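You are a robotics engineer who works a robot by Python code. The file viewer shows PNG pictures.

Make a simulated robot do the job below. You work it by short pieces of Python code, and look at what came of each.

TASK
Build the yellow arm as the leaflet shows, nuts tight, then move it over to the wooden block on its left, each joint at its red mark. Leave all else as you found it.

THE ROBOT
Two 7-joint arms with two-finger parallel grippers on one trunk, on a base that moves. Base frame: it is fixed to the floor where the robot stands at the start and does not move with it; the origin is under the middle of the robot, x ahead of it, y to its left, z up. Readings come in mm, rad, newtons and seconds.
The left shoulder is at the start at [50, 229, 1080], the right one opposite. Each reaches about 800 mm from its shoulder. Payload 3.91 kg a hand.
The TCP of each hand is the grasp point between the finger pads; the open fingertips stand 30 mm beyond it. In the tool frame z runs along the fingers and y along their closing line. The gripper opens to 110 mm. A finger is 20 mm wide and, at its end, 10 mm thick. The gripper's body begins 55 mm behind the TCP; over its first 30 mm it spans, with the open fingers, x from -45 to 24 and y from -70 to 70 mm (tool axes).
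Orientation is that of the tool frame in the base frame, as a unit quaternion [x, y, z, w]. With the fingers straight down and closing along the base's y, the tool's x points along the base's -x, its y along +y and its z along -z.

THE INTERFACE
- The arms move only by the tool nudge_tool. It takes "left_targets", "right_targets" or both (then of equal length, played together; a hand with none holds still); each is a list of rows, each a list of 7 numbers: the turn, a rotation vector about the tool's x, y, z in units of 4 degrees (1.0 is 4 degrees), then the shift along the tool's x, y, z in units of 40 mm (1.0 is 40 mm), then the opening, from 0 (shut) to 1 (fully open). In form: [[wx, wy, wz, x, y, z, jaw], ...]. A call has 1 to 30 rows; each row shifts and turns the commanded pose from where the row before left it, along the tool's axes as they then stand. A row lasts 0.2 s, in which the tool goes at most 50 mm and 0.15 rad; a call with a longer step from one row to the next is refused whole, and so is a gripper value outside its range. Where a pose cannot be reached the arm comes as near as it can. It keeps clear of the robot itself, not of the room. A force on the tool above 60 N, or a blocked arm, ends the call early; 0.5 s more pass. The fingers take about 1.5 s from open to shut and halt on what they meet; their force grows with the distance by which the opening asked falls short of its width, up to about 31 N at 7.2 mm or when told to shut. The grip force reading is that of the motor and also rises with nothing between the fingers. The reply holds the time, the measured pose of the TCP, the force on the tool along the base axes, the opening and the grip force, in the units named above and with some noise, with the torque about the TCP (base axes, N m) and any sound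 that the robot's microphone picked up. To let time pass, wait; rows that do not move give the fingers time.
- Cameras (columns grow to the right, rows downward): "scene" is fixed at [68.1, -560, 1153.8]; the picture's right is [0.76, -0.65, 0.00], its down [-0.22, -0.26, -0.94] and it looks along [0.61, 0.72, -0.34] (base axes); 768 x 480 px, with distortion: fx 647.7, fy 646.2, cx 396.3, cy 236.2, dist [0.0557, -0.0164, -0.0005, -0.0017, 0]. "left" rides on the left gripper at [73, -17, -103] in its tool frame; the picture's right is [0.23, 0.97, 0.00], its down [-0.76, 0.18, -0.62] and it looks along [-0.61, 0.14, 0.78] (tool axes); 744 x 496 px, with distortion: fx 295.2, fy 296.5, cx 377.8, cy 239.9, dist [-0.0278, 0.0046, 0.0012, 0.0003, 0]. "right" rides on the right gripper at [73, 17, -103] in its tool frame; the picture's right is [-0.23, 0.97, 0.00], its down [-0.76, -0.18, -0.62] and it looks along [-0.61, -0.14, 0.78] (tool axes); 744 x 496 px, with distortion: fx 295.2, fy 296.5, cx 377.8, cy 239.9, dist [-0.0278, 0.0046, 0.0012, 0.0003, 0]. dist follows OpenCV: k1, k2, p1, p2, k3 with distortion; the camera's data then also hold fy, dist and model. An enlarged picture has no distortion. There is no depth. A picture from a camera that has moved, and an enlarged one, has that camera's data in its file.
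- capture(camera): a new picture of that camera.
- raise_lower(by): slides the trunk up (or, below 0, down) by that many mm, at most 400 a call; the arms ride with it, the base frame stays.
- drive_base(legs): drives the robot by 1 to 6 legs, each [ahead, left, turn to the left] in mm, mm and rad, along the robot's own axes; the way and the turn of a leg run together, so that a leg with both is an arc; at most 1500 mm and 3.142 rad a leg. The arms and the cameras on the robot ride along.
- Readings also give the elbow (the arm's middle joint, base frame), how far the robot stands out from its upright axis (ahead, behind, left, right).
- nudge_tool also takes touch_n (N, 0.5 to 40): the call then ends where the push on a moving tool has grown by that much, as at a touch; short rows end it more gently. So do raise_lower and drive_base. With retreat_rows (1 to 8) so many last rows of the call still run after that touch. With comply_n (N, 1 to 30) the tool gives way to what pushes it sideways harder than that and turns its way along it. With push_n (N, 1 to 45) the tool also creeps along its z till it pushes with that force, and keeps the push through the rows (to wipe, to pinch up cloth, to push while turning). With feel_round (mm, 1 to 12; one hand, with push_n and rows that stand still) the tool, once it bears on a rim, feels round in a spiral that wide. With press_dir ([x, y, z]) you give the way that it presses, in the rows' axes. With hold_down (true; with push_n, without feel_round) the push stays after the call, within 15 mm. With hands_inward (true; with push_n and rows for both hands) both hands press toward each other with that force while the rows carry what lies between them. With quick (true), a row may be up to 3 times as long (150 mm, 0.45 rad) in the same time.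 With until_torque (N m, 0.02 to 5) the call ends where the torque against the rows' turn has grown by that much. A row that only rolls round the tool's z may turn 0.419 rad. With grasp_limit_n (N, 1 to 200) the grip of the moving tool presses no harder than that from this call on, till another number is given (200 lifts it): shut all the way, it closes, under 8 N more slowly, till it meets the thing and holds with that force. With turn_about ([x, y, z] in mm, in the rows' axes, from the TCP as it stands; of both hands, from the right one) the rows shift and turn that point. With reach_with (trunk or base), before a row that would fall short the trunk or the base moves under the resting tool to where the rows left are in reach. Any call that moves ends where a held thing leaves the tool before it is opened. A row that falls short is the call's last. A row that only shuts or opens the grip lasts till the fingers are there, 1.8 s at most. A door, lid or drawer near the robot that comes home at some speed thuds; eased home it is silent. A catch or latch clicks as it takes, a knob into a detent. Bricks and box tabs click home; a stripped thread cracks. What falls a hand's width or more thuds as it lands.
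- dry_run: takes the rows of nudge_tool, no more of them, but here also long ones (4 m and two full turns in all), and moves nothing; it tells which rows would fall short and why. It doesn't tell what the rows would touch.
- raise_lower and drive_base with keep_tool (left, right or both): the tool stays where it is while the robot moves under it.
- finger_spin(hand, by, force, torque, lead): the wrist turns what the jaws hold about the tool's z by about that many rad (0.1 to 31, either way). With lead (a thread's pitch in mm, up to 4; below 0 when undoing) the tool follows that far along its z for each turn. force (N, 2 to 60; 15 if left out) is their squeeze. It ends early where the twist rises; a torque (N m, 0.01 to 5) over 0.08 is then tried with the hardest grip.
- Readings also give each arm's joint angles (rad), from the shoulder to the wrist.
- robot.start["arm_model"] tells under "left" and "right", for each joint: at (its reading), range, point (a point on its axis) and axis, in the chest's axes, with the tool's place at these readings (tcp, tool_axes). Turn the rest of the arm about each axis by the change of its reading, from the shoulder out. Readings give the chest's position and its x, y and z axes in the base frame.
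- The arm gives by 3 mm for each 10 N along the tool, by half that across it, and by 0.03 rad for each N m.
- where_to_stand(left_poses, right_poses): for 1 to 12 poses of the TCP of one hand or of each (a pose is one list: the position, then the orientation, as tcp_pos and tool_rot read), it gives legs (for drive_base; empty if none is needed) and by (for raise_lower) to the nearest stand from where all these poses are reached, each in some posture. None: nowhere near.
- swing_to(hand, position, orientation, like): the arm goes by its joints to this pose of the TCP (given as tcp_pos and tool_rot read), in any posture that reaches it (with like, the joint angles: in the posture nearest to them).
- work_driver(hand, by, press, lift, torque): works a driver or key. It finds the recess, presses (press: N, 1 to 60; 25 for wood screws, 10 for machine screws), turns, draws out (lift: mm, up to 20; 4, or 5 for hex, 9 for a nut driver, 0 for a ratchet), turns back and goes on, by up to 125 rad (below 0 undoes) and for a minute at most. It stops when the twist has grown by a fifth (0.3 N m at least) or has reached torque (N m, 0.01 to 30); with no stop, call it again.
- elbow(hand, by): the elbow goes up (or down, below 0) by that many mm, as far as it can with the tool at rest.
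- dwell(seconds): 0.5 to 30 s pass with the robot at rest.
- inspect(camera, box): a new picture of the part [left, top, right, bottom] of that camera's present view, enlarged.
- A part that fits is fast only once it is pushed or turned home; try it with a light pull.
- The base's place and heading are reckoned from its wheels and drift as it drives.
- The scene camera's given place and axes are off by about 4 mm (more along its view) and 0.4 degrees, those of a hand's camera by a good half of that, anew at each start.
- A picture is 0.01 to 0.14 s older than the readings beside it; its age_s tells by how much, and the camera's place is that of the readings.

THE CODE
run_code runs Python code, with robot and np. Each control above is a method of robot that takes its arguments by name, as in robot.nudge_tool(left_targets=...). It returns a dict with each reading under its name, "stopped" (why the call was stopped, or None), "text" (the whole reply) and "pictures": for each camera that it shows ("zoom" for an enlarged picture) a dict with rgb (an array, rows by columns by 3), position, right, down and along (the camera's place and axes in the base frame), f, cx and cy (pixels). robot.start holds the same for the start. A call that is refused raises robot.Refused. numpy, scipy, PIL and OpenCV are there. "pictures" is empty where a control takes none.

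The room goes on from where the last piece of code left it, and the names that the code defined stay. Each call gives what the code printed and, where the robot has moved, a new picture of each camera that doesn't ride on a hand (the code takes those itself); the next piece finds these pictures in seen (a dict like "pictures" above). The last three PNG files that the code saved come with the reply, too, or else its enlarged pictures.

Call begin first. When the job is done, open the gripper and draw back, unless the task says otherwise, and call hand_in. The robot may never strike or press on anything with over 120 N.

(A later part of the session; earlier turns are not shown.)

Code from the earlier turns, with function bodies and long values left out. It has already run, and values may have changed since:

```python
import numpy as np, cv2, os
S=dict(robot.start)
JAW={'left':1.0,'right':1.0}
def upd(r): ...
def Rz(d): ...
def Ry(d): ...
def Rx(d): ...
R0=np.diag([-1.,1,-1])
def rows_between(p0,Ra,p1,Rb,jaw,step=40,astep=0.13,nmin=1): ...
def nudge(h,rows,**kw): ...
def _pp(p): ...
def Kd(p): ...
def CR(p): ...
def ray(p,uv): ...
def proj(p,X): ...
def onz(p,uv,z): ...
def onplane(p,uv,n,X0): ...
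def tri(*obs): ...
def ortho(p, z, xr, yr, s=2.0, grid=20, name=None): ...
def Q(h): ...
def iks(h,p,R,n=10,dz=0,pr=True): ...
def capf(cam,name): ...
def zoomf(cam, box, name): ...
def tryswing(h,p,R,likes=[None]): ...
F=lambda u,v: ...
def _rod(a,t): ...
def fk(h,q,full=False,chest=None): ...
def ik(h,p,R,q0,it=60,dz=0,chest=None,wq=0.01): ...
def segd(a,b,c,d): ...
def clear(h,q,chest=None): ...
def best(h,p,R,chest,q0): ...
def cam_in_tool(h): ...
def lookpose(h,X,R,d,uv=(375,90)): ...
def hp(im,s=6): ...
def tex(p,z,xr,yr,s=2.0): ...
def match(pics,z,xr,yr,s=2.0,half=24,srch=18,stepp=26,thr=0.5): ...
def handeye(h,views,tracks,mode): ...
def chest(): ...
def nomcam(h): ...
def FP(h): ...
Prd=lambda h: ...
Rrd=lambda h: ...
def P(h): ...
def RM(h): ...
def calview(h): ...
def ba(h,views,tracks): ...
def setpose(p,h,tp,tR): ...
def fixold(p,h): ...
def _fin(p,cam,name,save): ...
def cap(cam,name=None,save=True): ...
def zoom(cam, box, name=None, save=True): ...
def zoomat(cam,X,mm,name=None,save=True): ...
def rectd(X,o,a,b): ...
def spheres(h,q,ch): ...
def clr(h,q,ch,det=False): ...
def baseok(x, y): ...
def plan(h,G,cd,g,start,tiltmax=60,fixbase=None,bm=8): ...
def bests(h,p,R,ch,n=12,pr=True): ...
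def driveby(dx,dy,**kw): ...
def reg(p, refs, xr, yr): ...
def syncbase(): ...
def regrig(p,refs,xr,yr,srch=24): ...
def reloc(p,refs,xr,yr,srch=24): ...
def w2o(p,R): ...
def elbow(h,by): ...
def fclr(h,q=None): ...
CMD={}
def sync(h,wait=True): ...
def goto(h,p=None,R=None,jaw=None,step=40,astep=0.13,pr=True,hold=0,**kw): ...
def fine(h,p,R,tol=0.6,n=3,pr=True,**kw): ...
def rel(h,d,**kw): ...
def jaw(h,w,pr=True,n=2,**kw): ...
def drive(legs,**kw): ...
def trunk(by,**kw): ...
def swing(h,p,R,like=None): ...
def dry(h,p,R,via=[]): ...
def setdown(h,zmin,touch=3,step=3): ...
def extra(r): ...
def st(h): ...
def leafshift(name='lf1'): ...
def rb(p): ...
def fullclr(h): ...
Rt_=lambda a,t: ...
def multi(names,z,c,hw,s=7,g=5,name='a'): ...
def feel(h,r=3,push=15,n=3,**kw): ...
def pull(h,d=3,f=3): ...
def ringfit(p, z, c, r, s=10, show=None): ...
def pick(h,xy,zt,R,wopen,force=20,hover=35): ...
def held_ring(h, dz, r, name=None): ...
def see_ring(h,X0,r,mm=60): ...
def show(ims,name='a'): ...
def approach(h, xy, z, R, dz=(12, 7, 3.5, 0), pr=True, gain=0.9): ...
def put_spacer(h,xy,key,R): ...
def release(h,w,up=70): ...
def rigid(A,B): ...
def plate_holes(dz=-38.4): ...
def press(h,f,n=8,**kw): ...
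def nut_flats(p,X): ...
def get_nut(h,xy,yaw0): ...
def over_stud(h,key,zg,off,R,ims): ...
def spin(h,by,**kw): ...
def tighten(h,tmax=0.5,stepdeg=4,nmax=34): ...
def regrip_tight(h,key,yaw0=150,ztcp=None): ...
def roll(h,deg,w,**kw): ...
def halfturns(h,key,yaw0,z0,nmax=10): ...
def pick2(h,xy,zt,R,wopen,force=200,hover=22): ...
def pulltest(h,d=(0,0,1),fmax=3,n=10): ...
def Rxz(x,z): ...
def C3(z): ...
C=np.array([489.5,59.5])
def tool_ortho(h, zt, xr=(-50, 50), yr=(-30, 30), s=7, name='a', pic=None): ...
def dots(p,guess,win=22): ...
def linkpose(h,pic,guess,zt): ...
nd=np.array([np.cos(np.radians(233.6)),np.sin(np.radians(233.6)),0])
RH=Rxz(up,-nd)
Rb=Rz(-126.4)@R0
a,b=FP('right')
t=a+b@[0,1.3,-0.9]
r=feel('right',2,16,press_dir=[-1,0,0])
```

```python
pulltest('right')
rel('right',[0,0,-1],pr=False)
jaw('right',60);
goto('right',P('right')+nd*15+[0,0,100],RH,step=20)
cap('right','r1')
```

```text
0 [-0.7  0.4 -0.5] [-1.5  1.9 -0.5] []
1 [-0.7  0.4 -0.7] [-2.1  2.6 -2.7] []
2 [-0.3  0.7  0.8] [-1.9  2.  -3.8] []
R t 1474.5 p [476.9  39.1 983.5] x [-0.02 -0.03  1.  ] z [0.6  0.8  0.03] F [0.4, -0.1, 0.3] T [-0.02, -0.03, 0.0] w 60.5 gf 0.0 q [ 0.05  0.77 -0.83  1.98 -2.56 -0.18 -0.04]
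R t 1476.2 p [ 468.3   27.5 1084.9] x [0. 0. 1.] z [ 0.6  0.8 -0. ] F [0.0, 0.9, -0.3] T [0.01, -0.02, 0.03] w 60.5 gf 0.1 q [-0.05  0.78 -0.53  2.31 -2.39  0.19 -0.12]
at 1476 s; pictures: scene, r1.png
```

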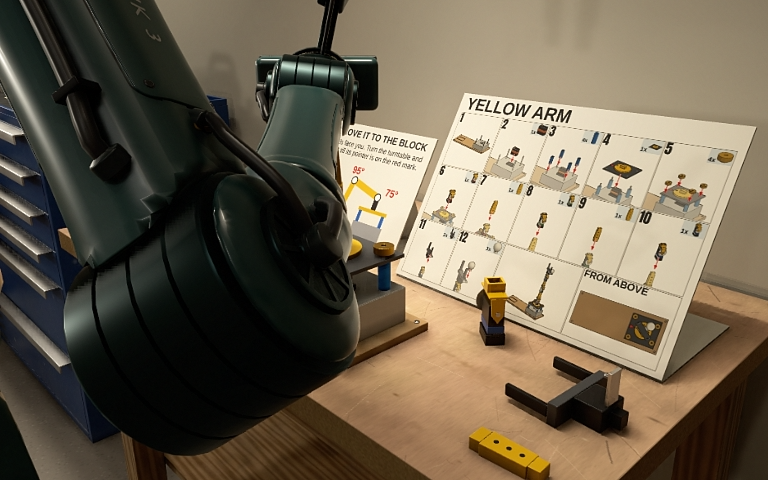

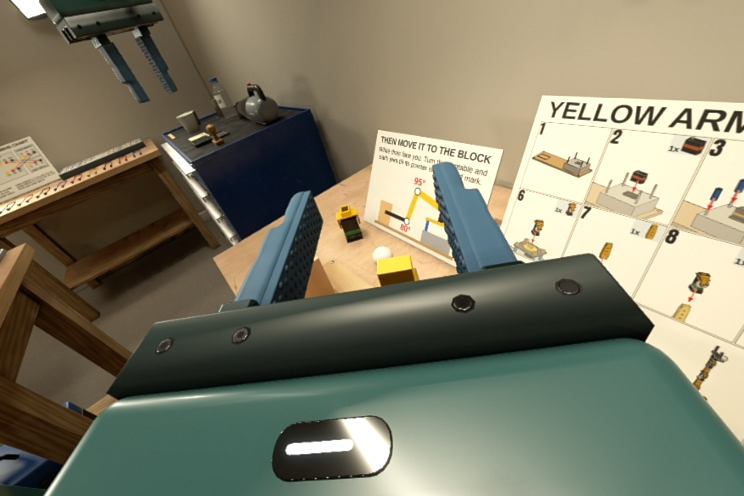

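```python
pw=np.array([530,-50,1090.])
goto('right',pw,RH,step=25)
for t in (60,30,0):
    goto('right',pw,Rb@Ry(t),astep=0.08);print(S['right_elbow'])
    if S['stopped']: break
zoomat('scene',C3(960),200,'a')
```

```text
R t 1477.4 p [ 528.7  -51.1 1090.3] x [0. 0. 1.] z [ 0.6  0.8 -0. ] F [-0.4, 0.4, -0.4] T [0.0, 0.0, 0.0] w 60.5 gf 0.1 q [ 0.43  1.21 -0.95  2.12 -2.24 -0.22  0.12]
R t 1479.4 p [ 530.1  -50.2 1090.5] x [0.3  0.4  0.86] z [ 0.51  0.69 -0.5 ] F [0.3, 0.5, 0.2] T [-0.02, 0.01, 0.01] w 60.5 gf 0.1 q [ 0.92  1.25 -1.18  2.23 -1.99  0.47  0.15]
[249.6, -423.7, 1210.4]
R t 1481.2 p [ 529.3  -50.5 1090.7] x [0.52 0.7  0.5 ] z [ 0.29  0.4  -0.87] F [0.6, 0.0, -0.3] T [0.02, 0.02, 0.01] w 60.5 gf 0.0 q [ 1.2   1.02 -1.2   2.13 -1.81  1.2   0.2 ]
[321.4, -387.9, 1215.9]
R t 1482.9 p [ 529.5  -49.6 1089.6] x [0.59 0.81 0.  ] z [ 0.  0. -1.] F [0.4, -0.1, 0.5] T [0.01, -0.01, 0.02] w 60.5 gf 0.1 q [ 1.39  0.72 -1.32  1.87 -1.67  1.73  0.24]
[396.2, -319.0, 1232.6]
at 1483 s; pictures: scene, a.png
```

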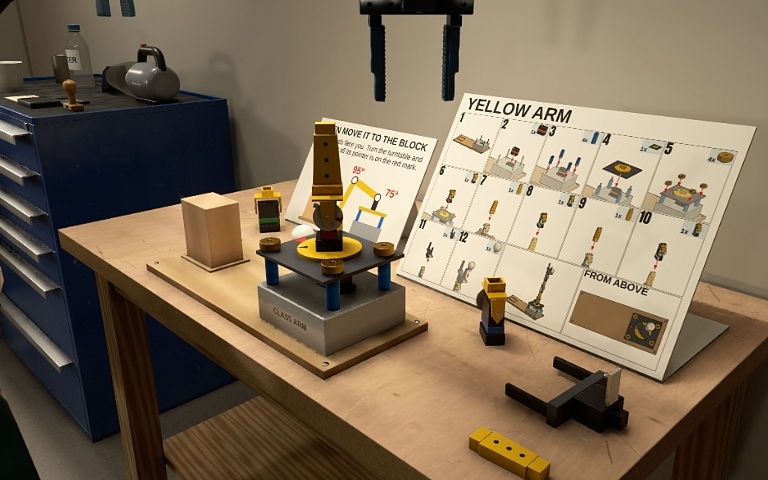

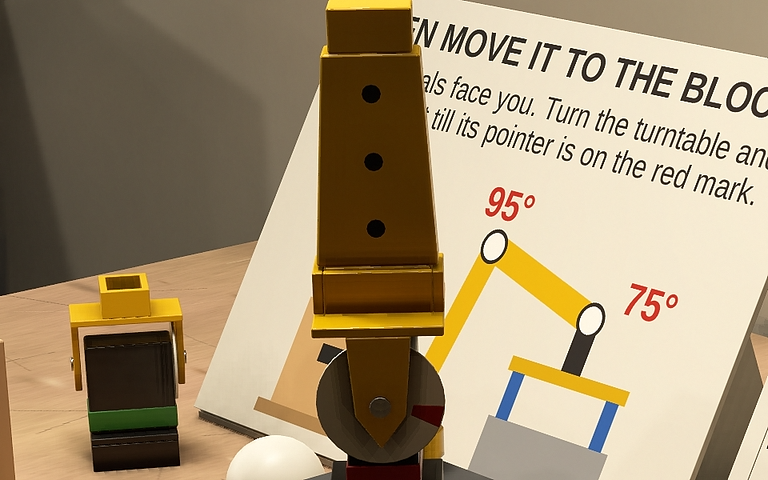

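```python
goto('right',[480,-250,1000],Rz(-90)@R0,step=30)
sync('left')
RL=Rz(143.6)@R0
p=lookpose('left',C3(1027),RL,190,(375,110));print(p)
dry('left',p,RL)
goto('left',[470,200,1150],RL,step=35)
fine('left',p,RL)
zoomat('left',C3(1027),80,'s1')
Rc=Rz(83.6)@R0
p=lookpose('left',C3(1027),Rc,190,(375,110));print(p)
fine('left',p,Rc)
zoomat('left',C3(1027),80,'s2')
multi(['s1','s2'],1027,C,(25,25),11,5,'a')
```

```text
R t 1484.9 p [ 479.1 -250.5 1001.7] x [0. 1. 0.] z [ 0.  0. -1.] F [0.2, -0.4, 0.9] T [0.01, -0.01, 0.01] w 60.5 gf 0.0 q [ 1.14  1.34 -1.36  2.01 -1.75  1.42 -0.84]
[ 462.9    67.58 1107.53]
6 every row is in reach
L t 1487.9 p [ 470.5  199.4 1150.1] x [ 0.81 -0.59  0.  ] z [ 0.  0. -1.] F [0.6, -0.7, 0.3] T [-0.05, 0.01, 0.02] w 33.0 gf 0.0 q [ 1.9   0.57 -1.72  1.95 -1.31  1.5   0.66]
L t 1491.2 p [ 462.9   66.1 1108. ] x [ 0.8 -0.6 -0. ] z [-0. -0. -1.] F [0.0, -1.0, -0.9] T [0.02, -0.02, 0.0] w 33.0 gf 0.1 q [ 1.81  0.15 -1.74  1.73 -1.35  1.4   0.84]
[ 483.19   86.58 1107.53]
L t 1494.8 p [ 483.9   86.7 1108.9] x [-0.11 -0.99  0.  ] z [-0. -0. -1.] F [0.1, 0.0, 0.2] T [0.01, 0.01, 0.0] w 33.0 gf 0.1 q [ 1.76  0.21 -1.7   1.71 -1.4   1.46 -0.27]
at 1495 s; pictures: scene, s1.png, s2.png, a.png
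```

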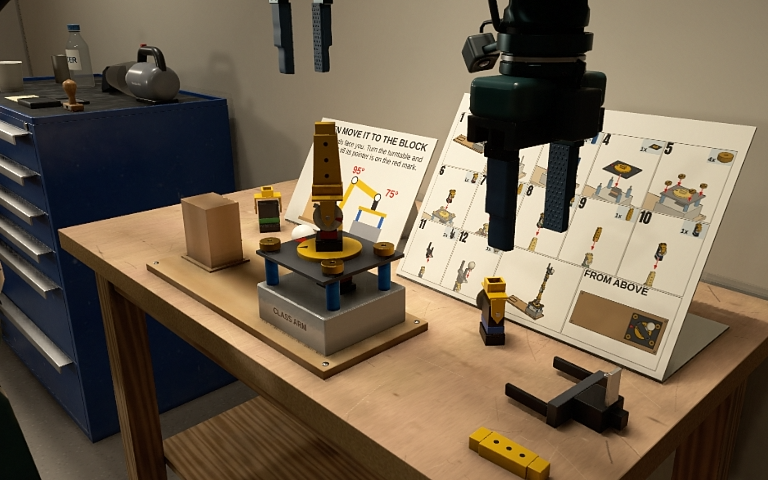

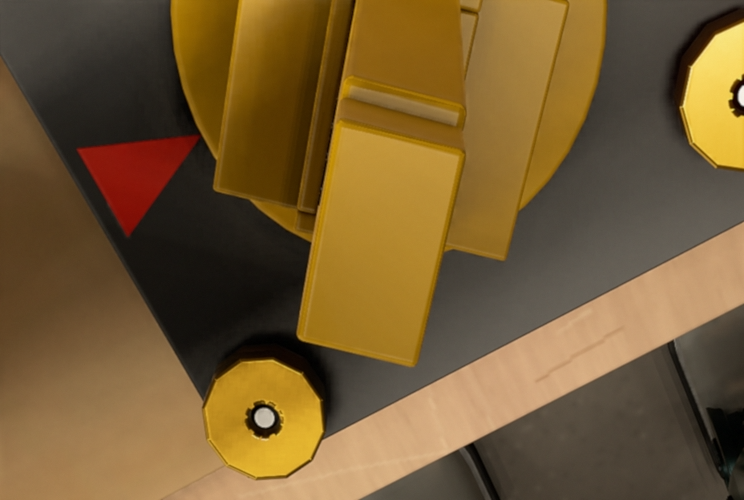

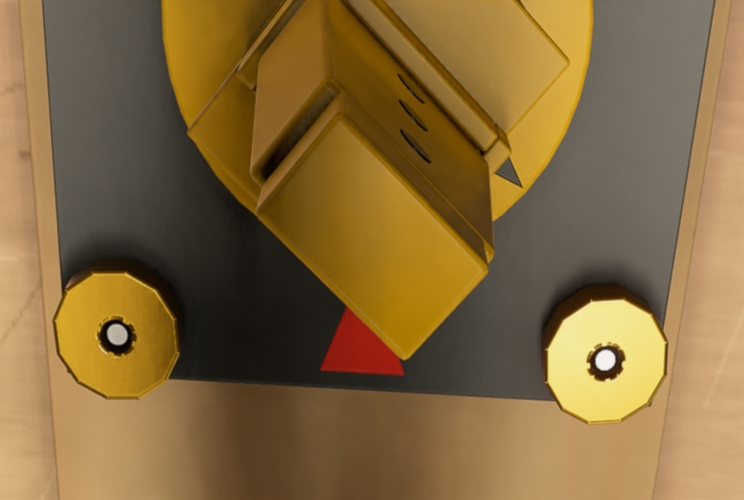

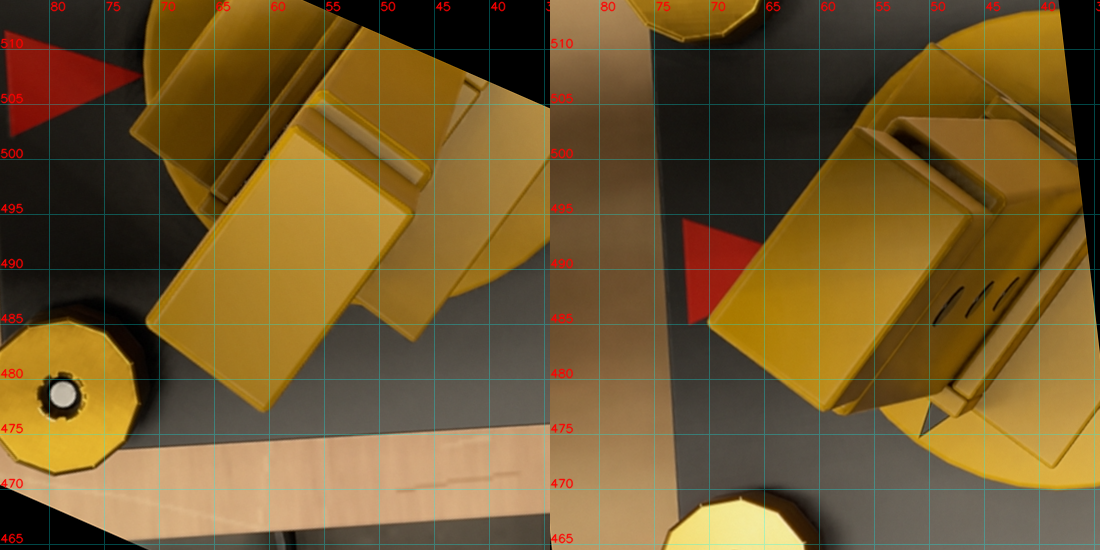

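```python
CL=np.array([490.0,58.8])
goto('left',[500,200,1130],Rc,step=35,pr=False)
X=np.array([620,455,841.])
Rc=Rz(110)@R0
p=lookpose('left',X,Rc,200,(375,110));print(p)
goto('left',[560,420,1030],Rc,step=35)
fine('left',p,Rc)
zoomat('left',X,110,'s1')
Rc=Rz(180)@R0
p=lookpose('left',X,Rc,200,(375,110));print(p)
fine('left',p,Rc)
zoomat('left',X,110,'s2')
multi(['s1','s2'],841,X,(35,35),8,5,'a')
```

```text
[603.62 474.26 931.2 ]
L t 1498.2 p [ 559.5  421.  1027.2] x [ 0.35 -0.94  0.  ] z [-0.   -0.01 -1.  ] F [0.1, -0.6, 0.1] T [0.01, 0.02, 0.06] w 33.0 gf 0.0 q [ 1.62  0.94 -1.81  1.58 -1.54  1.37 -0.64]
L t 1501.3 p [604.1 474.8 930.3] x [ 0.34 -0.94  0.  ] z [ 0. -0. -1.] F [0.3, 0.0, -0.9] T [0.0, 0.01, 0.0] w 33.0 gf 0.0 q [ 1.4   0.8  -1.81  1.15 -1.53  1.18 -0.92]
[596.3 446.2 931.2]
L t 1505.2 p [595.9 446.  930.6] x [ 1. -0.  0.] z [ 0.  0. -1.] F [-0.2, -1.1, -0.1] T [0.0, -0.01, 0.03] w 33.0 gf 0.0 q [ 1.39  0.8  -1.82  1.24 -1.57  1.17  0.4 ]
at 1505 s; pictures: scene, s1.png, s2.png, a.png
```

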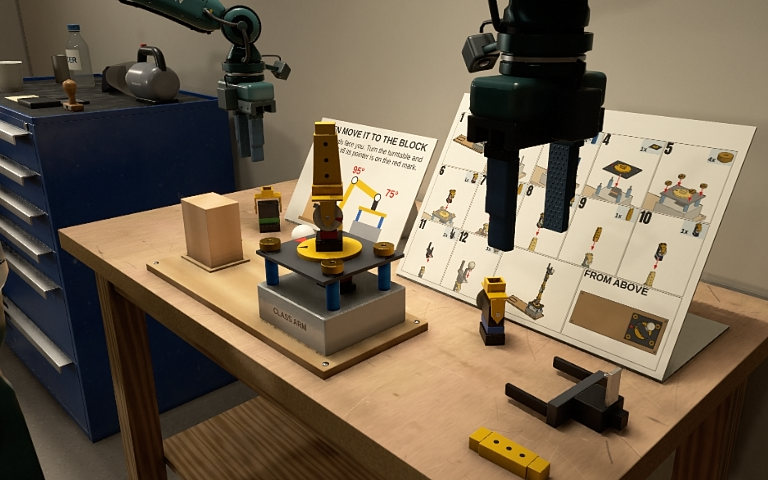

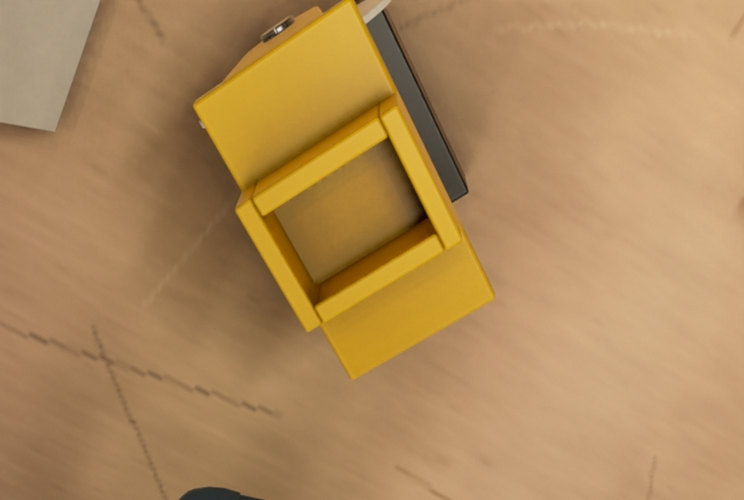

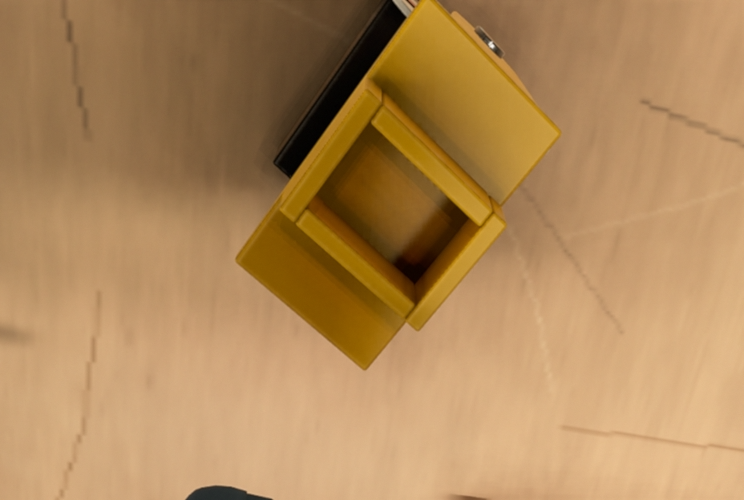

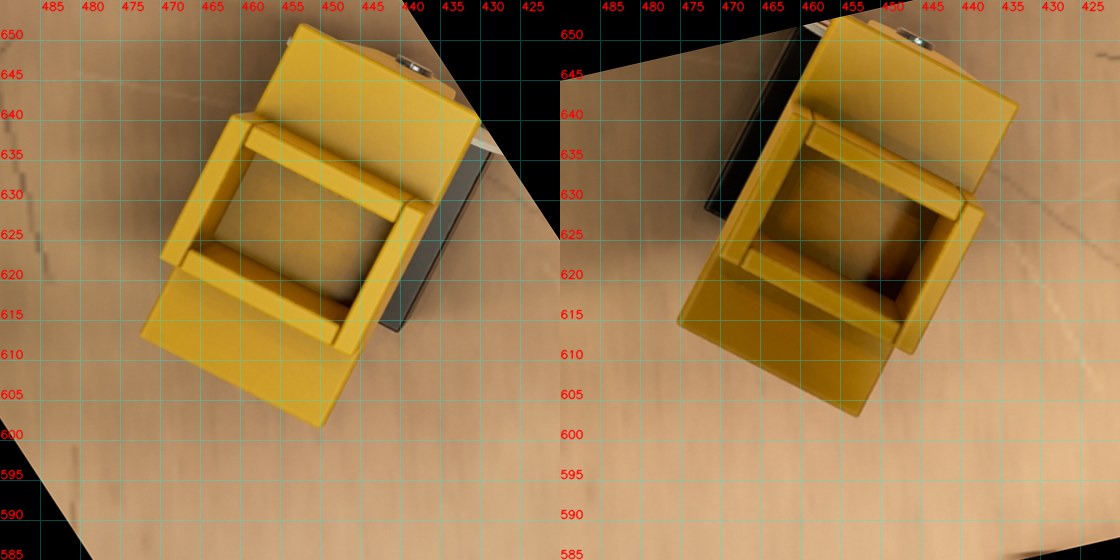

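```python
Rg=Rz(243.3)@R0
goto('left',[625.7,453.4,915],Rg,jaw=38/110,step=20)
pick2('left',(625.7,453.4),861.3,Rg,38)
pg=P('left');Rg_=RM('left')
cap('left','l1')
zoomat('scene',[625.7,453.4,810],160,'a')
```

```text
L t 1507.6 p [625.5 453.3 913.6] x [ 0.45  0.89 -0.  ] z [-0. -0. -1.] F [-0.4, -0.2, -0.2] T [0.03, 0.0, -0.01] w 38.2 gf 0.0 q [ 1.34  0.68 -1.78  1.   -1.53  1.17  1.38]
approach errs [[0.7, -1.1, -1.1], [-1.0, -1.0, -0.6], [-0.3, 0.9, -0.4]] rot [ 0.06 -0.09  0.13]
L t 1513.2 p [625.6 452.4 860.8] x [ 0.45  0.89 -0.  ] z [-0. -0. -1.] F [0.8, 0.8, -0.3] T [-0.01, 0.03, 0.03] w 19.1 gf 31.1 q [ 1.25  0.61 -1.79  0.86 -1.51  1.1   1.32]
at 1513 s; pictures: scene, l1.png, a.png
```

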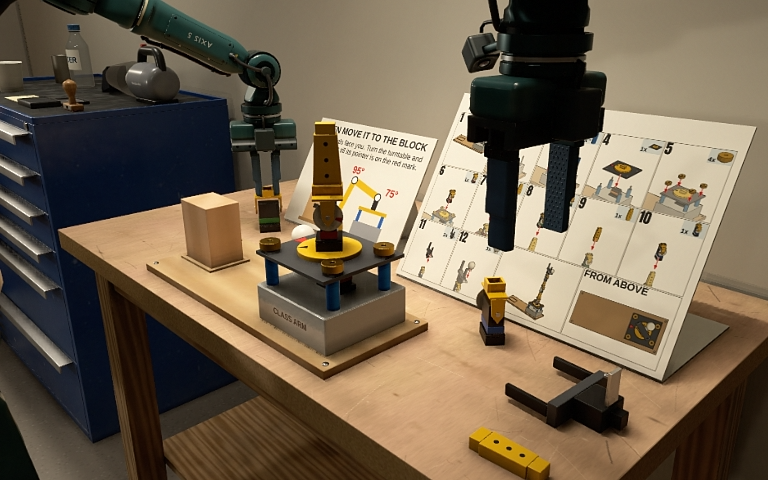

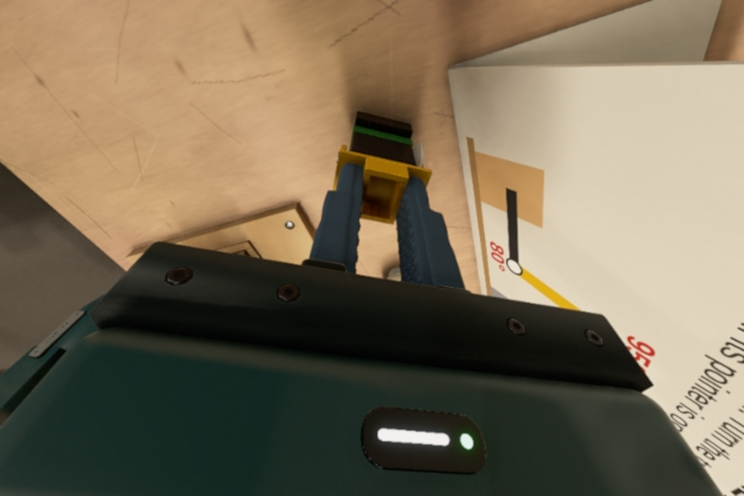

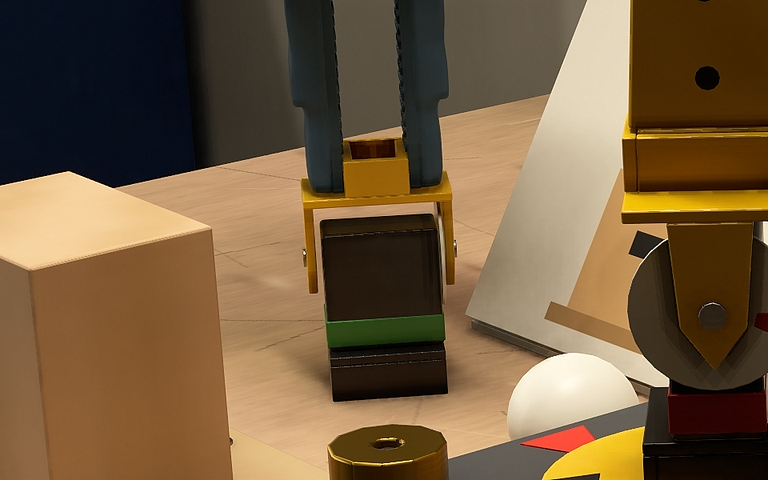

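```python
rel('left',[0,0,20],step=5,pr=False)
goto('left',[600,440,1000],step=25,pr=False)
RL=Rz(143.0)@R0
goto('left',[540,300,1170],RL,step=30)
xy=CL-RL[:2,0]*0.9
goto('left',[xy[0],xy[1],1165],RL,step=30)
approach('left',xy,1132.5,RL,dz=(20,12,6,3,0));st('left')
zoomat('scene',C3(1035),130,'a')
zoomat('left',C3(1027),70,'s1')
```

```text
L t 1519.2 p [ 539.5  299.1 1166.8] x [ 0.8 -0.6  0. ] z [ 0. -0. -1.] F [0.2, -0.1, -0.8] T [0.02, 0.01, 0.01] w 19.1 gf 31.3 q [ 1.78  0.75 -1.59  1.72 -1.4   1.66  0.27]
L t 1521.5 p [ 491.5   61.4 1165. ] x [ 0.8 -0.6  0. ] z [-0. -0. -1.] F [0.7, -0.7, -1.0] T [0.01, 0.0, 0.01] w 19.1 gf 30.7 q [ 1.8   0.13 -1.58  1.58 -1.34  1.59  0.75]
approach errs [[-3.1, -1.3, 0.1], [0.6, -0.5, -1.1], [-0.3, 0.2, -0.3], [0.7, 0.9, 0.3], [-0.1, 0.1, -0.4]] rot [0.16 0.02 0.34]
L t 1524.2 p [ 489.4   59.2 1132.9] x [ 0.8  -0.61  0.  ] z [ 0. -0. -1.] F [0.0, 0.3, -0.9] T [0.01, 0.01, -0.02] w 19.1 gf 31.2 q [ 1.75  0.13 -1.62  1.61 -1.4   1.54  0.76]
at 1524 s; pictures: scene, a.png, s1.png
```

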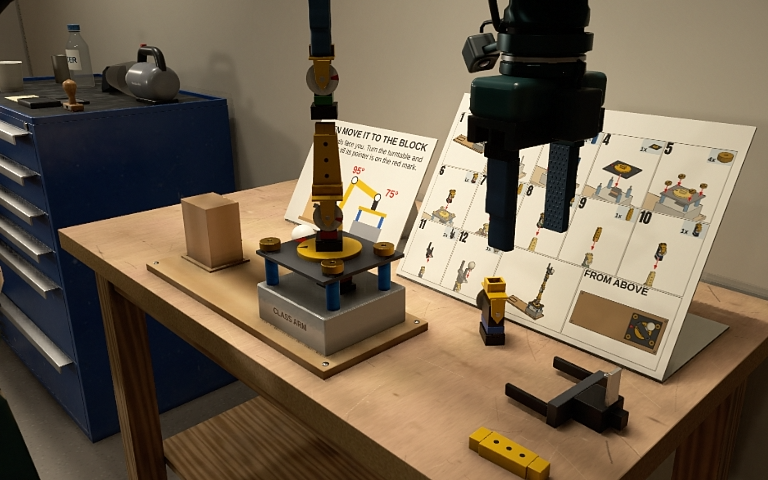

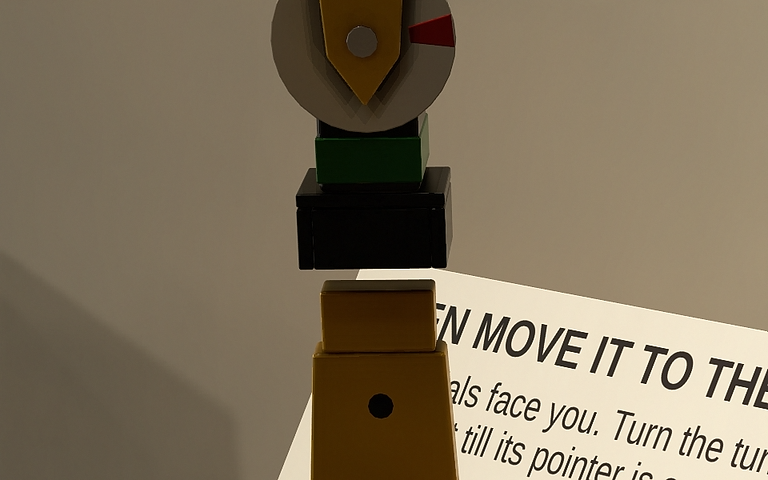

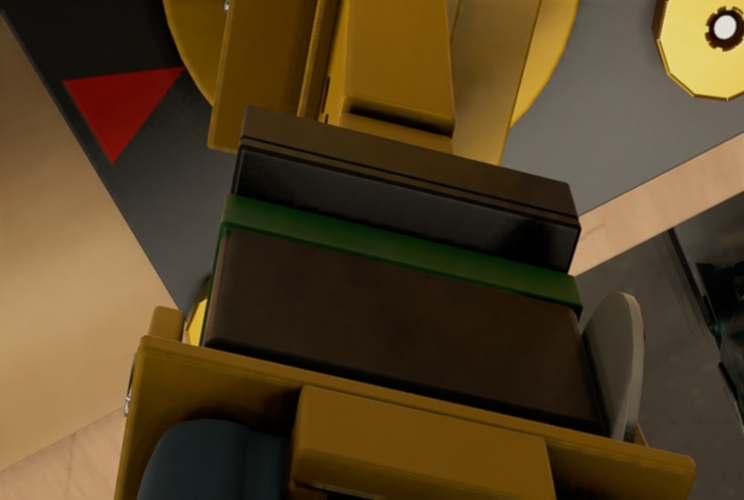

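```python
a,b=FP('left')
for nm,uv,z in [('j1',(246,105),1031),('j2',(570,183),1031),('t1',(348,97),1015),('t2',(455,121),1015)]:
    X=onz('s1',uv,z);print(nm,(b.T@(X-a)).round(2))
goto('left',CMD['left'][0]+b@[0.8,0,0]+[0,0,-2],step=2,hold=1)
r=goto('left',CMD['left'][0]+[0,0,-14],step=2,touch_n=4);print(r['stopped'],extra(r))
zoomat('scene',C3(1035),130,'a')
```

```text
j1 [ 14.08 -18.65 101.92]
j2 [ 14.13  19.19 102.  ]
t1 [ 13.3   -6.91 117.94]
t2 [ 13.55   6.33 117.97]
L t 1525.1 p [ 489.6   58.5 1130.6] x [ 0.79 -0.61  0.  ] z [-0. -0. -1.] F [-1.5, -0.5, -1.1] T [-0.03, 0.02, 0.02] w 19.1 gf 31.3 q [ 1.75  0.13 -1.62  1.6  -1.4   1.53  0.76]
L t 1526.9 p [ 490.3   58.7 1116.6] x [ 0.8  -0.61 -0.  ] z [-0.  0. -1.] F [-1.1, 0.5, -0.4] T [0.13, 0.06, 0.01] w 19.1 gf 31.1 q [ 1.72  0.12 -1.64  1.6  -1.42  1.51  0.76]
None []
at 1527 s; pictures: scene, a.png
```

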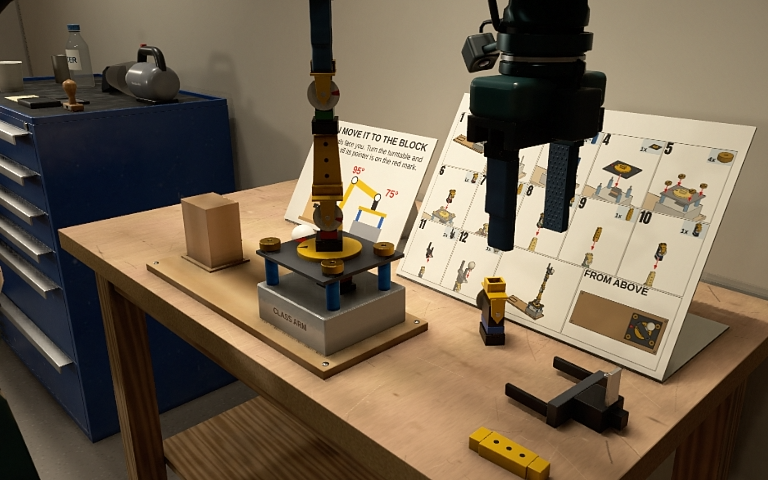

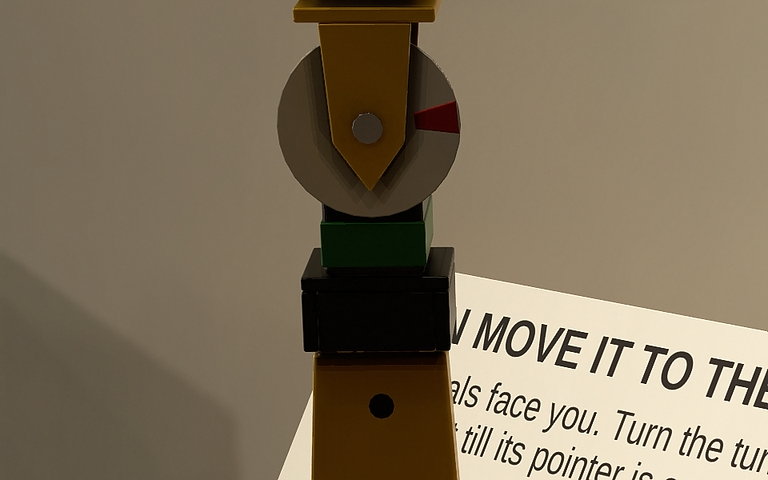

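```python
r=press('left',16,n=10)
def unload(h,d=(0,0,1)):
    F=np.array(S[h+'_contact_force'])@np.array(d,float)
    if F>4: nudge(h,[[0,0,0,*(RM(h).T@np.array(d,float)*(F-2)*0.3/40),float(JAW[h])]]+[[0,0,0,0,0,0,float(JAW[h])]]*2)
unload('left');pulltest('left')
zoomat('scene',C3(1035),130,'a')
```

```text
L t 1529.1 p [ 490.5   58.2 1113.2] x [ 0.8  -0.61 -0.  ] z [-0.  0. -1.] F [-0.6, 2.6, 16.8] T [0.25, 0.16, -0.01] w 19.1 gf 31.0 q [ 1.72  0.12 -1.65  1.6  -1.42  1.51  0.76] heard: snap
   moved [ 0.2 -0.4 -3.4] mean [-0.86, 2.14, 14.02]
0 [ 0.  -0.4  0.1] [-1.4  1.8  4.8] []
1 [-0.6 -0.1 -0.1] [-0.6  1.2  2.2] []
2 [-1.   0.2 -0.1] [ 0.1  0.5 -0.1] []
3 [-0.5  0.9 -0.1] [ 0.1  0.1 -2.7] []
4 [-0.5  0.9 -0.1] [-0.4 -0.3 -5.3] []
at 1533 s; pictures: scene, a.png
```

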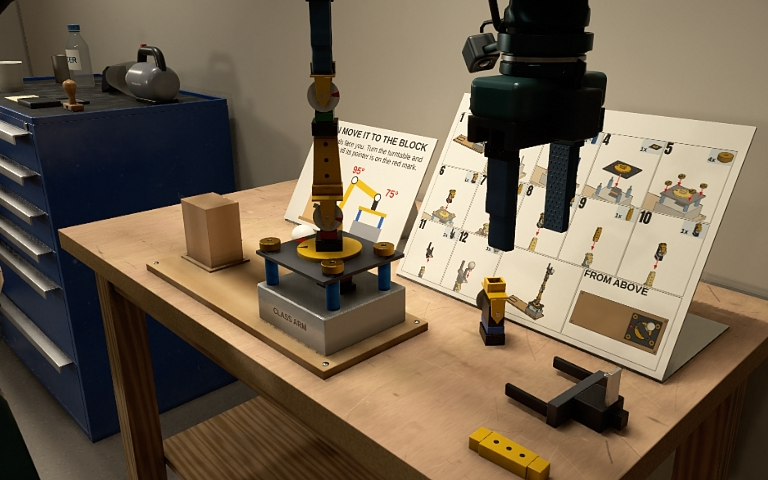

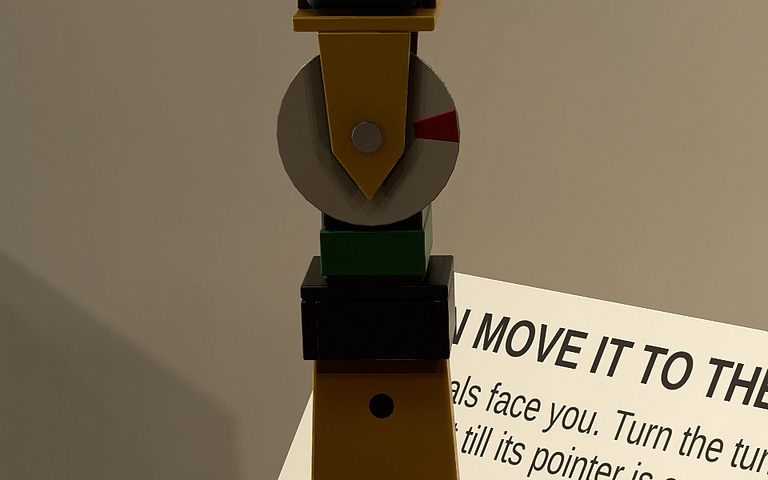

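```python
nudge('left',[[0,0,0,0,0,1.5/40,0]]);sync('left')
release('left',40,60)
goto('left',[470,300,1190],Rz(110)@R0,step=30,pr=False)
goto('left',[440,480,1150],step=30)
sync('right')
X=np.array([467,-257,773.])
Ra=Rz(-173)@R0
Rb2=Rz(-90)@R0
p=lookpose('right',X,Rb2,220,(375,110));print(p)
fine('right',p,Rb2)
zoomat('right',X,150,'s1')
Ra=Rz(-150)@R0
p=lookpose('right',X,Ra,220,(375,110));print(p)
fine('right',p,Ra)
zoomat('right',X,150,'s2')
multi(['s1','s2'],773,X,(30,50),6,5,'a')
```

```text
L t 1540.7 p [ 437.1  479.2 1152.3] x [ 0.34 -0.94  0.  ] z [-0. -0. -1.] F [-0.2, -0.7, -1.1] T [-0.01, 0.01, 0.0] w 40.5 gf 0.1 q [ 1.69  1.39 -1.47  2.   -1.46  1.76 -0.65]
[ 463.6  -274.54  883.55]
R t 1544.0 p [ 463.1 -274.6  883.3] x [-0.  1. -0.] z [-0. -0. -1.] F [-0.5, -1.0, 0.0] T [0.0, -0.01, 0.02] w 60.5 gf 0.1 q [ 0.94  1.29 -1.5   1.85 -1.91  1.11 -0.89]
[ 450.11 -262.82  883.55]
R t 1548.0 p [ 451.3 -263.   884.4] x [0.87 0.5  0.  ] z [ 0.  0. -1.] F [1.1, -0.3, -0.4] T [-0.02, 0.0, 0.0] w 60.5 gf 0.1 q [ 0.89  1.3  -1.47  1.91 -1.95  1.12  0.22]
at 1548 s; pictures: scene, s1.png, s2.png, a.png
```

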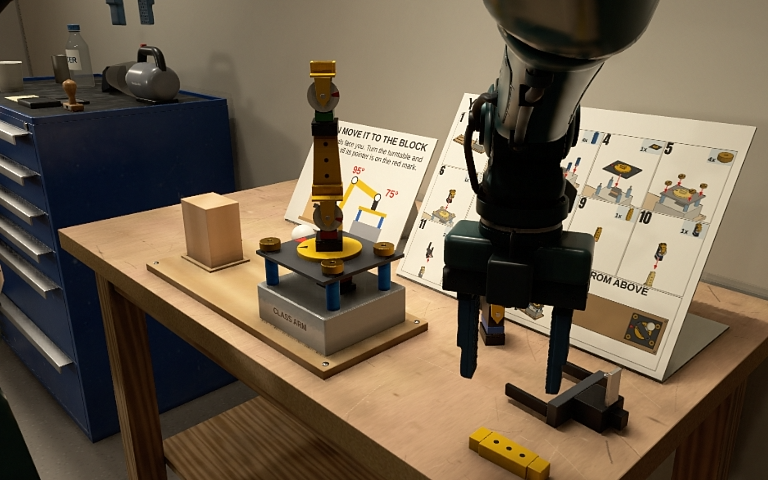

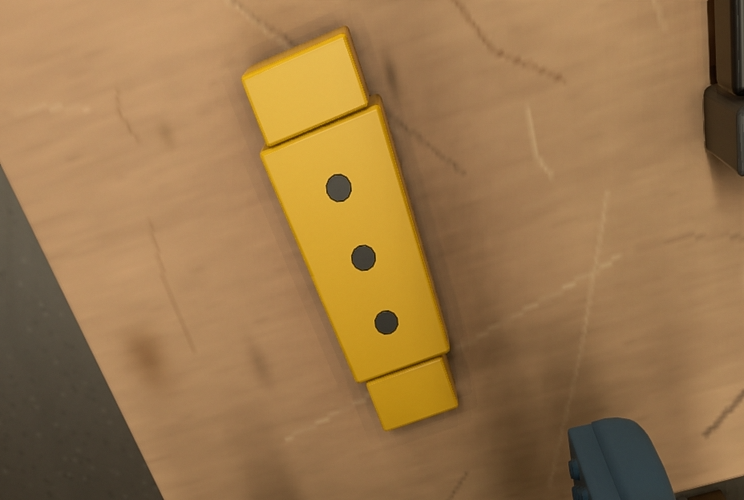

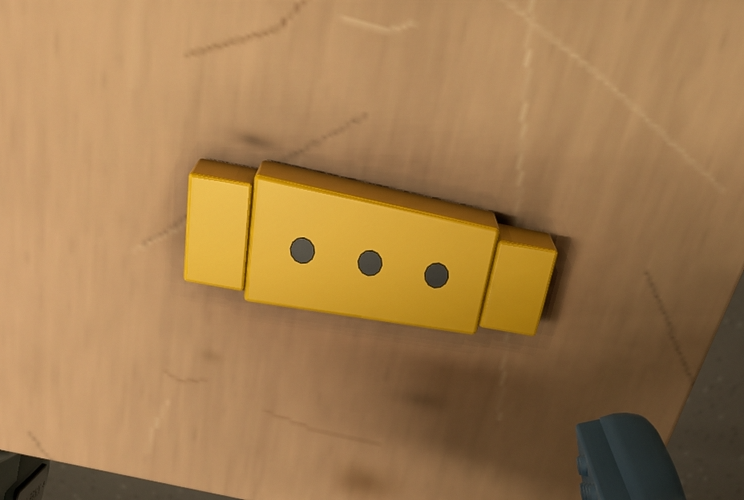

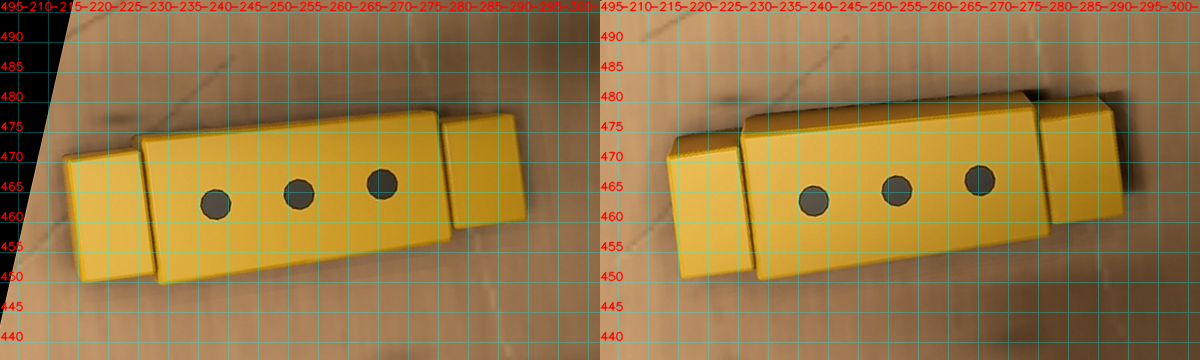

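```python
Rl=Rz(-263.1)@R0
goto('right',[465,-256.7,870],Rz(-205)@R0,jaw=42/110,pr=False)
goto('right',[465,-256.7,840],Rl)
pick2('right',(465,-256.7),790.8,Rl,42)
upd(robot.dwell(seconds=1.0));st('right')
a,b=FP('right');ztl=a[2]-773;print(ztl)
zoomat('right',a+b@[0,0,17.8],130,'s1')
rel('right',[0,0,25],step=5,pr=False)
rel('right',[0,0,60],step=15)
a,b=FP('right');zoomat('right',a+b@[0,0,17.8],130,'s2')
g2=[proj('s2',a+b@[x,0,17.8]) for x in(14,0,-14)]
linkpose('right','s2',g2,ztl)
```

```text
R t 1552.1 p [ 464.9 -256.6  839.1] x [ 0.12 -0.99 -0.  ] z [ 0.  0. -1.] F [-0.7, 0.1, 0.1] T [-0.02, 0.02, -0.02] w 42.6 gf 0.0 q [ 0.73  1.18 -1.34  1.76 -2.01  1.09  2.16]
approach errs [[-0.6, 1.5, -0.5], [0.1, 0.1, 0.3], [0.2, -1.2, 0.3]] rot [-0.05  0.06 -0.21]
R t 1557.0 p [ 465.1 -255.9  791.2] x [ 0.13 -0.99 -0.  ] z [ 0.  0. -1.] F [0.6, 0.8, -0.2] T [0.02, 0.01, 0.03] w 22.7 gf 30.5 q [ 0.67  1.09 -1.36  1.62 -2.06  1.    2.14]
R t 1558.0 p [ 465.1 -255.9  791.2] x [ 0.13 -0.99 -0.  ] z [ 0.  0. -1.] F [0.3, -0.1, -0.1] T [0.0, 0.01, -0.04] w 22.7 gf 31.1 q [ 0.67  1.09 -1.36  1.62 -2.06  1.    2.14]
18.184885464993386
R t 1560.5 p [ 463.6 -254.3  875.4] x [ 0.12 -0.99 -0.  ] z [ 0.  0. -1.] F [-0.2, 0.4, 0.0] T [0.02, 0.04, 0.03] w 22.7 gf 30.9 q [ 0.78  1.24 -1.32  1.86 -1.97  1.16  2.17]
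[[354.3, 178.4], [373.2, 248.2], [390.2, 310.3]]
[[14.68, 0.23, 18.18], [0.8, 0.12, 18.18], [-13.13, 0.07, 18.18]] ang 0.33 len 27.81
at 1561 s; pictures: scene, s1.png, s2.png
```

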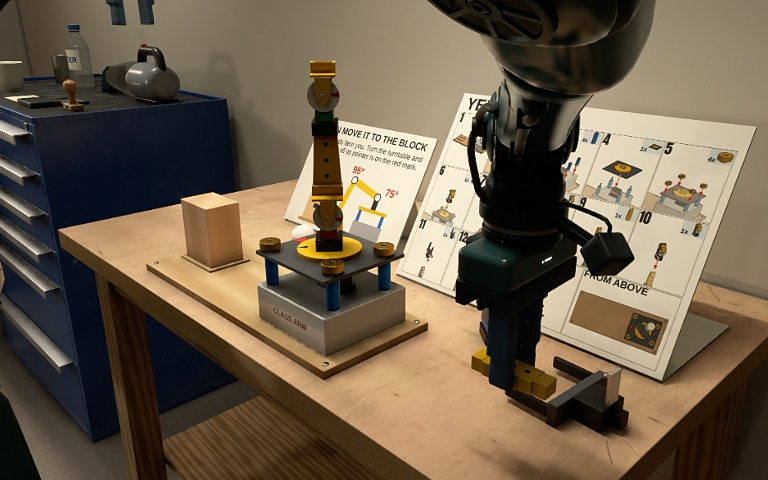

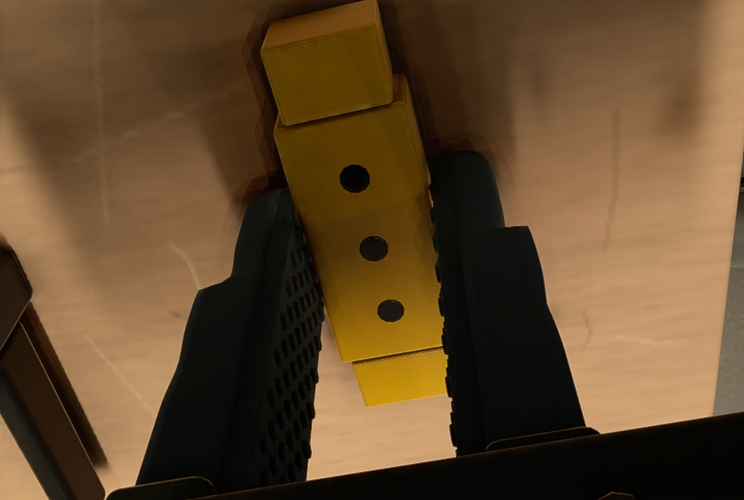

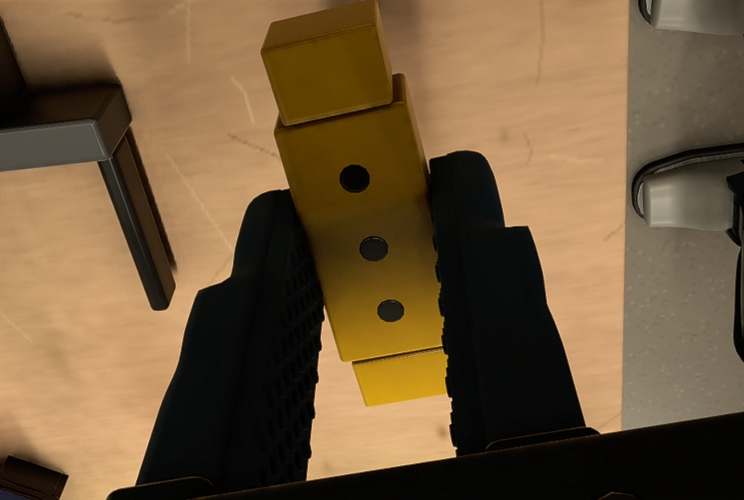

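```python
goto('right',[500,-230,1000],Rz(-195)@R0,step=30,pr=False)
pw=np.array([560,-50,1150.])
goto('right',[540,-130,1130],Rb,step=30)
goto('right',pw,Rb,step=30)
for t in (30,60,90):
    goto('right',pw,Rb@Ry(t),astep=0.08);print(S['right_elbow'])
    if S['stopped']: break
pS=C3(1094+36.5)+25.2*nd
dry('right',pS+[0,0,-12],RH,via=[(pS+[0,0,20],RH)])
```

```text
R t 1565.6 p [ 540.6 -129.6 1129.9] x [ 0.59  0.8  -0.  ] z [ 0.   -0.01 -1.  ] F [0.7, 0.1, 0.1] T [0.0, 0.0, 0.01] w 22.7 gf 30.9 q [ 1.4   0.9  -1.2   1.85 -1.62  1.83  0.05]
R t 1566.7 p [ 559.   -49.6 1146.2] x [ 0.6  0.8 -0. ] z [ 0.01 -0.01 -1.  ] F [0.3, 0.3, -0.3] T [-0.01, -0.01, -0.01] w 22.7 gf 31.3 q [ 1.53  0.66 -1.33  1.72 -1.57  1.8   0.18]
R t 1568.6 p [ 560.2  -50.1 1150. ] x [0.51 0.7  0.5 ] z [ 0.3   0.4  -0.86] F [0.2, -0.7, 0.1] T [0.02, 0.06, 0.0] w 22.7 gf 31.2 q [ 1.34  0.96 -1.17  2.01 -1.69  1.3   0.14]
[347.1, -378.2, 1239.9]
R t 1570.4 p [ 560.4  -50.1 1150.8] x [0.29 0.4  0.87] z [ 0.52  0.69 -0.5 ] F [0.0, 0.0, -0.4] T [-0.03, -0.02, 0.02] w 22.7 gf 30.8 q [ 1.03  1.2  -1.08  2.17 -1.8   0.61  0.07]
[271.6, -414.3, 1220.7]
R t 1572.3 p [ 560.3  -49.6 1150.9] x [0. 0. 1.] z [ 0.59  0.8  -0.  ] F [0.4, 0.3, -0.6] T [-0.02, 0.01, -0.02] w 22.7 gf 30.7 q [ 0.29  1.05 -0.52  2.12 -1.14  0.18 -0.93]
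[220.5, -404.9, 1128.7]
3 every row is in reach
at 1572 s; pictures: scene
```

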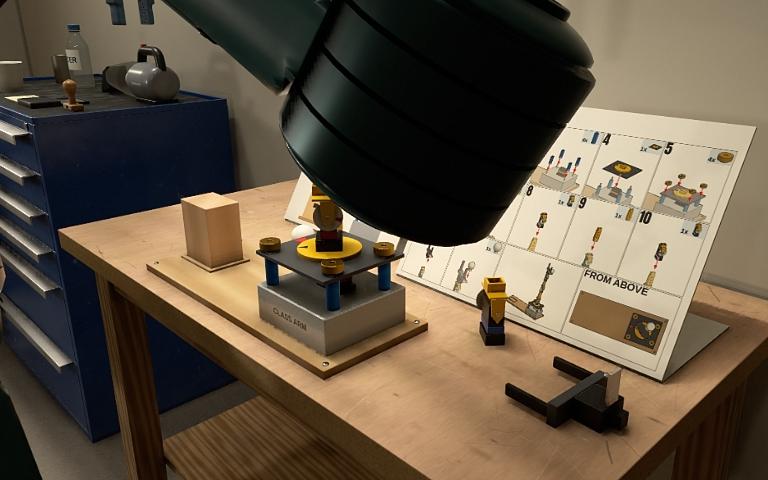

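```python
goto('right',pS+[0,0,22],RH,step=20);print(S['right_elbow'])
approach('right',pS[:2],pS[2]+4,RH,dz=(13,7,3,0));st('right')
cap('right','r1')
a,b=FP('right');zoomat('right',a+b@[0,0,17.8],130,'s2',save=False);linkpose('right','s2',g2,ztl)
zoomat('right',C3(1096),70,'s1')
```

```text
R t 1574.2 p [ 474.4   39.8 1152.9] x [-0.  0.  1.] z [ 0.6  0.8 -0. ] F [-0.6, 0.2, -0.2] T [-0.03, 0.0, 0.05] w 22.7 gf 31.2 q [ 0.96  1.11 -1.48  2.42 -0.71 -0.46 -1.36]
[284.5, -402.9, 1189.7]
approach errs [[0.9, -0.7, -0.3], [-1.4, -0.5, -0.4], [-0.5, 0.5, -0.4], [0.5, -0.1, 0.1]] rot [0.09 0.12 0.14]
R t 1576.5 p [ 474.1   39.3 1134.4] x [-0.  0.  1.] z [0.59 0.8  0.  ] F [0.0, -0.3, 0.2] T [0.03, -0.02, 0.02] w 22.7 gf 31.0 q [ 0.88  1.1  -1.46  2.39 -0.82 -0.45 -1.31]
[[354.1, 177.4], [373.3, 247.2], [390.1, 309.4]]
[[14.86, 0.24, 18.18], [0.98, 0.2, 18.18], [-12.92, 0.09, 18.18]] ang 0.3 len 27.78
at 1577 s; pictures: scene, r1.png, s1.png
```

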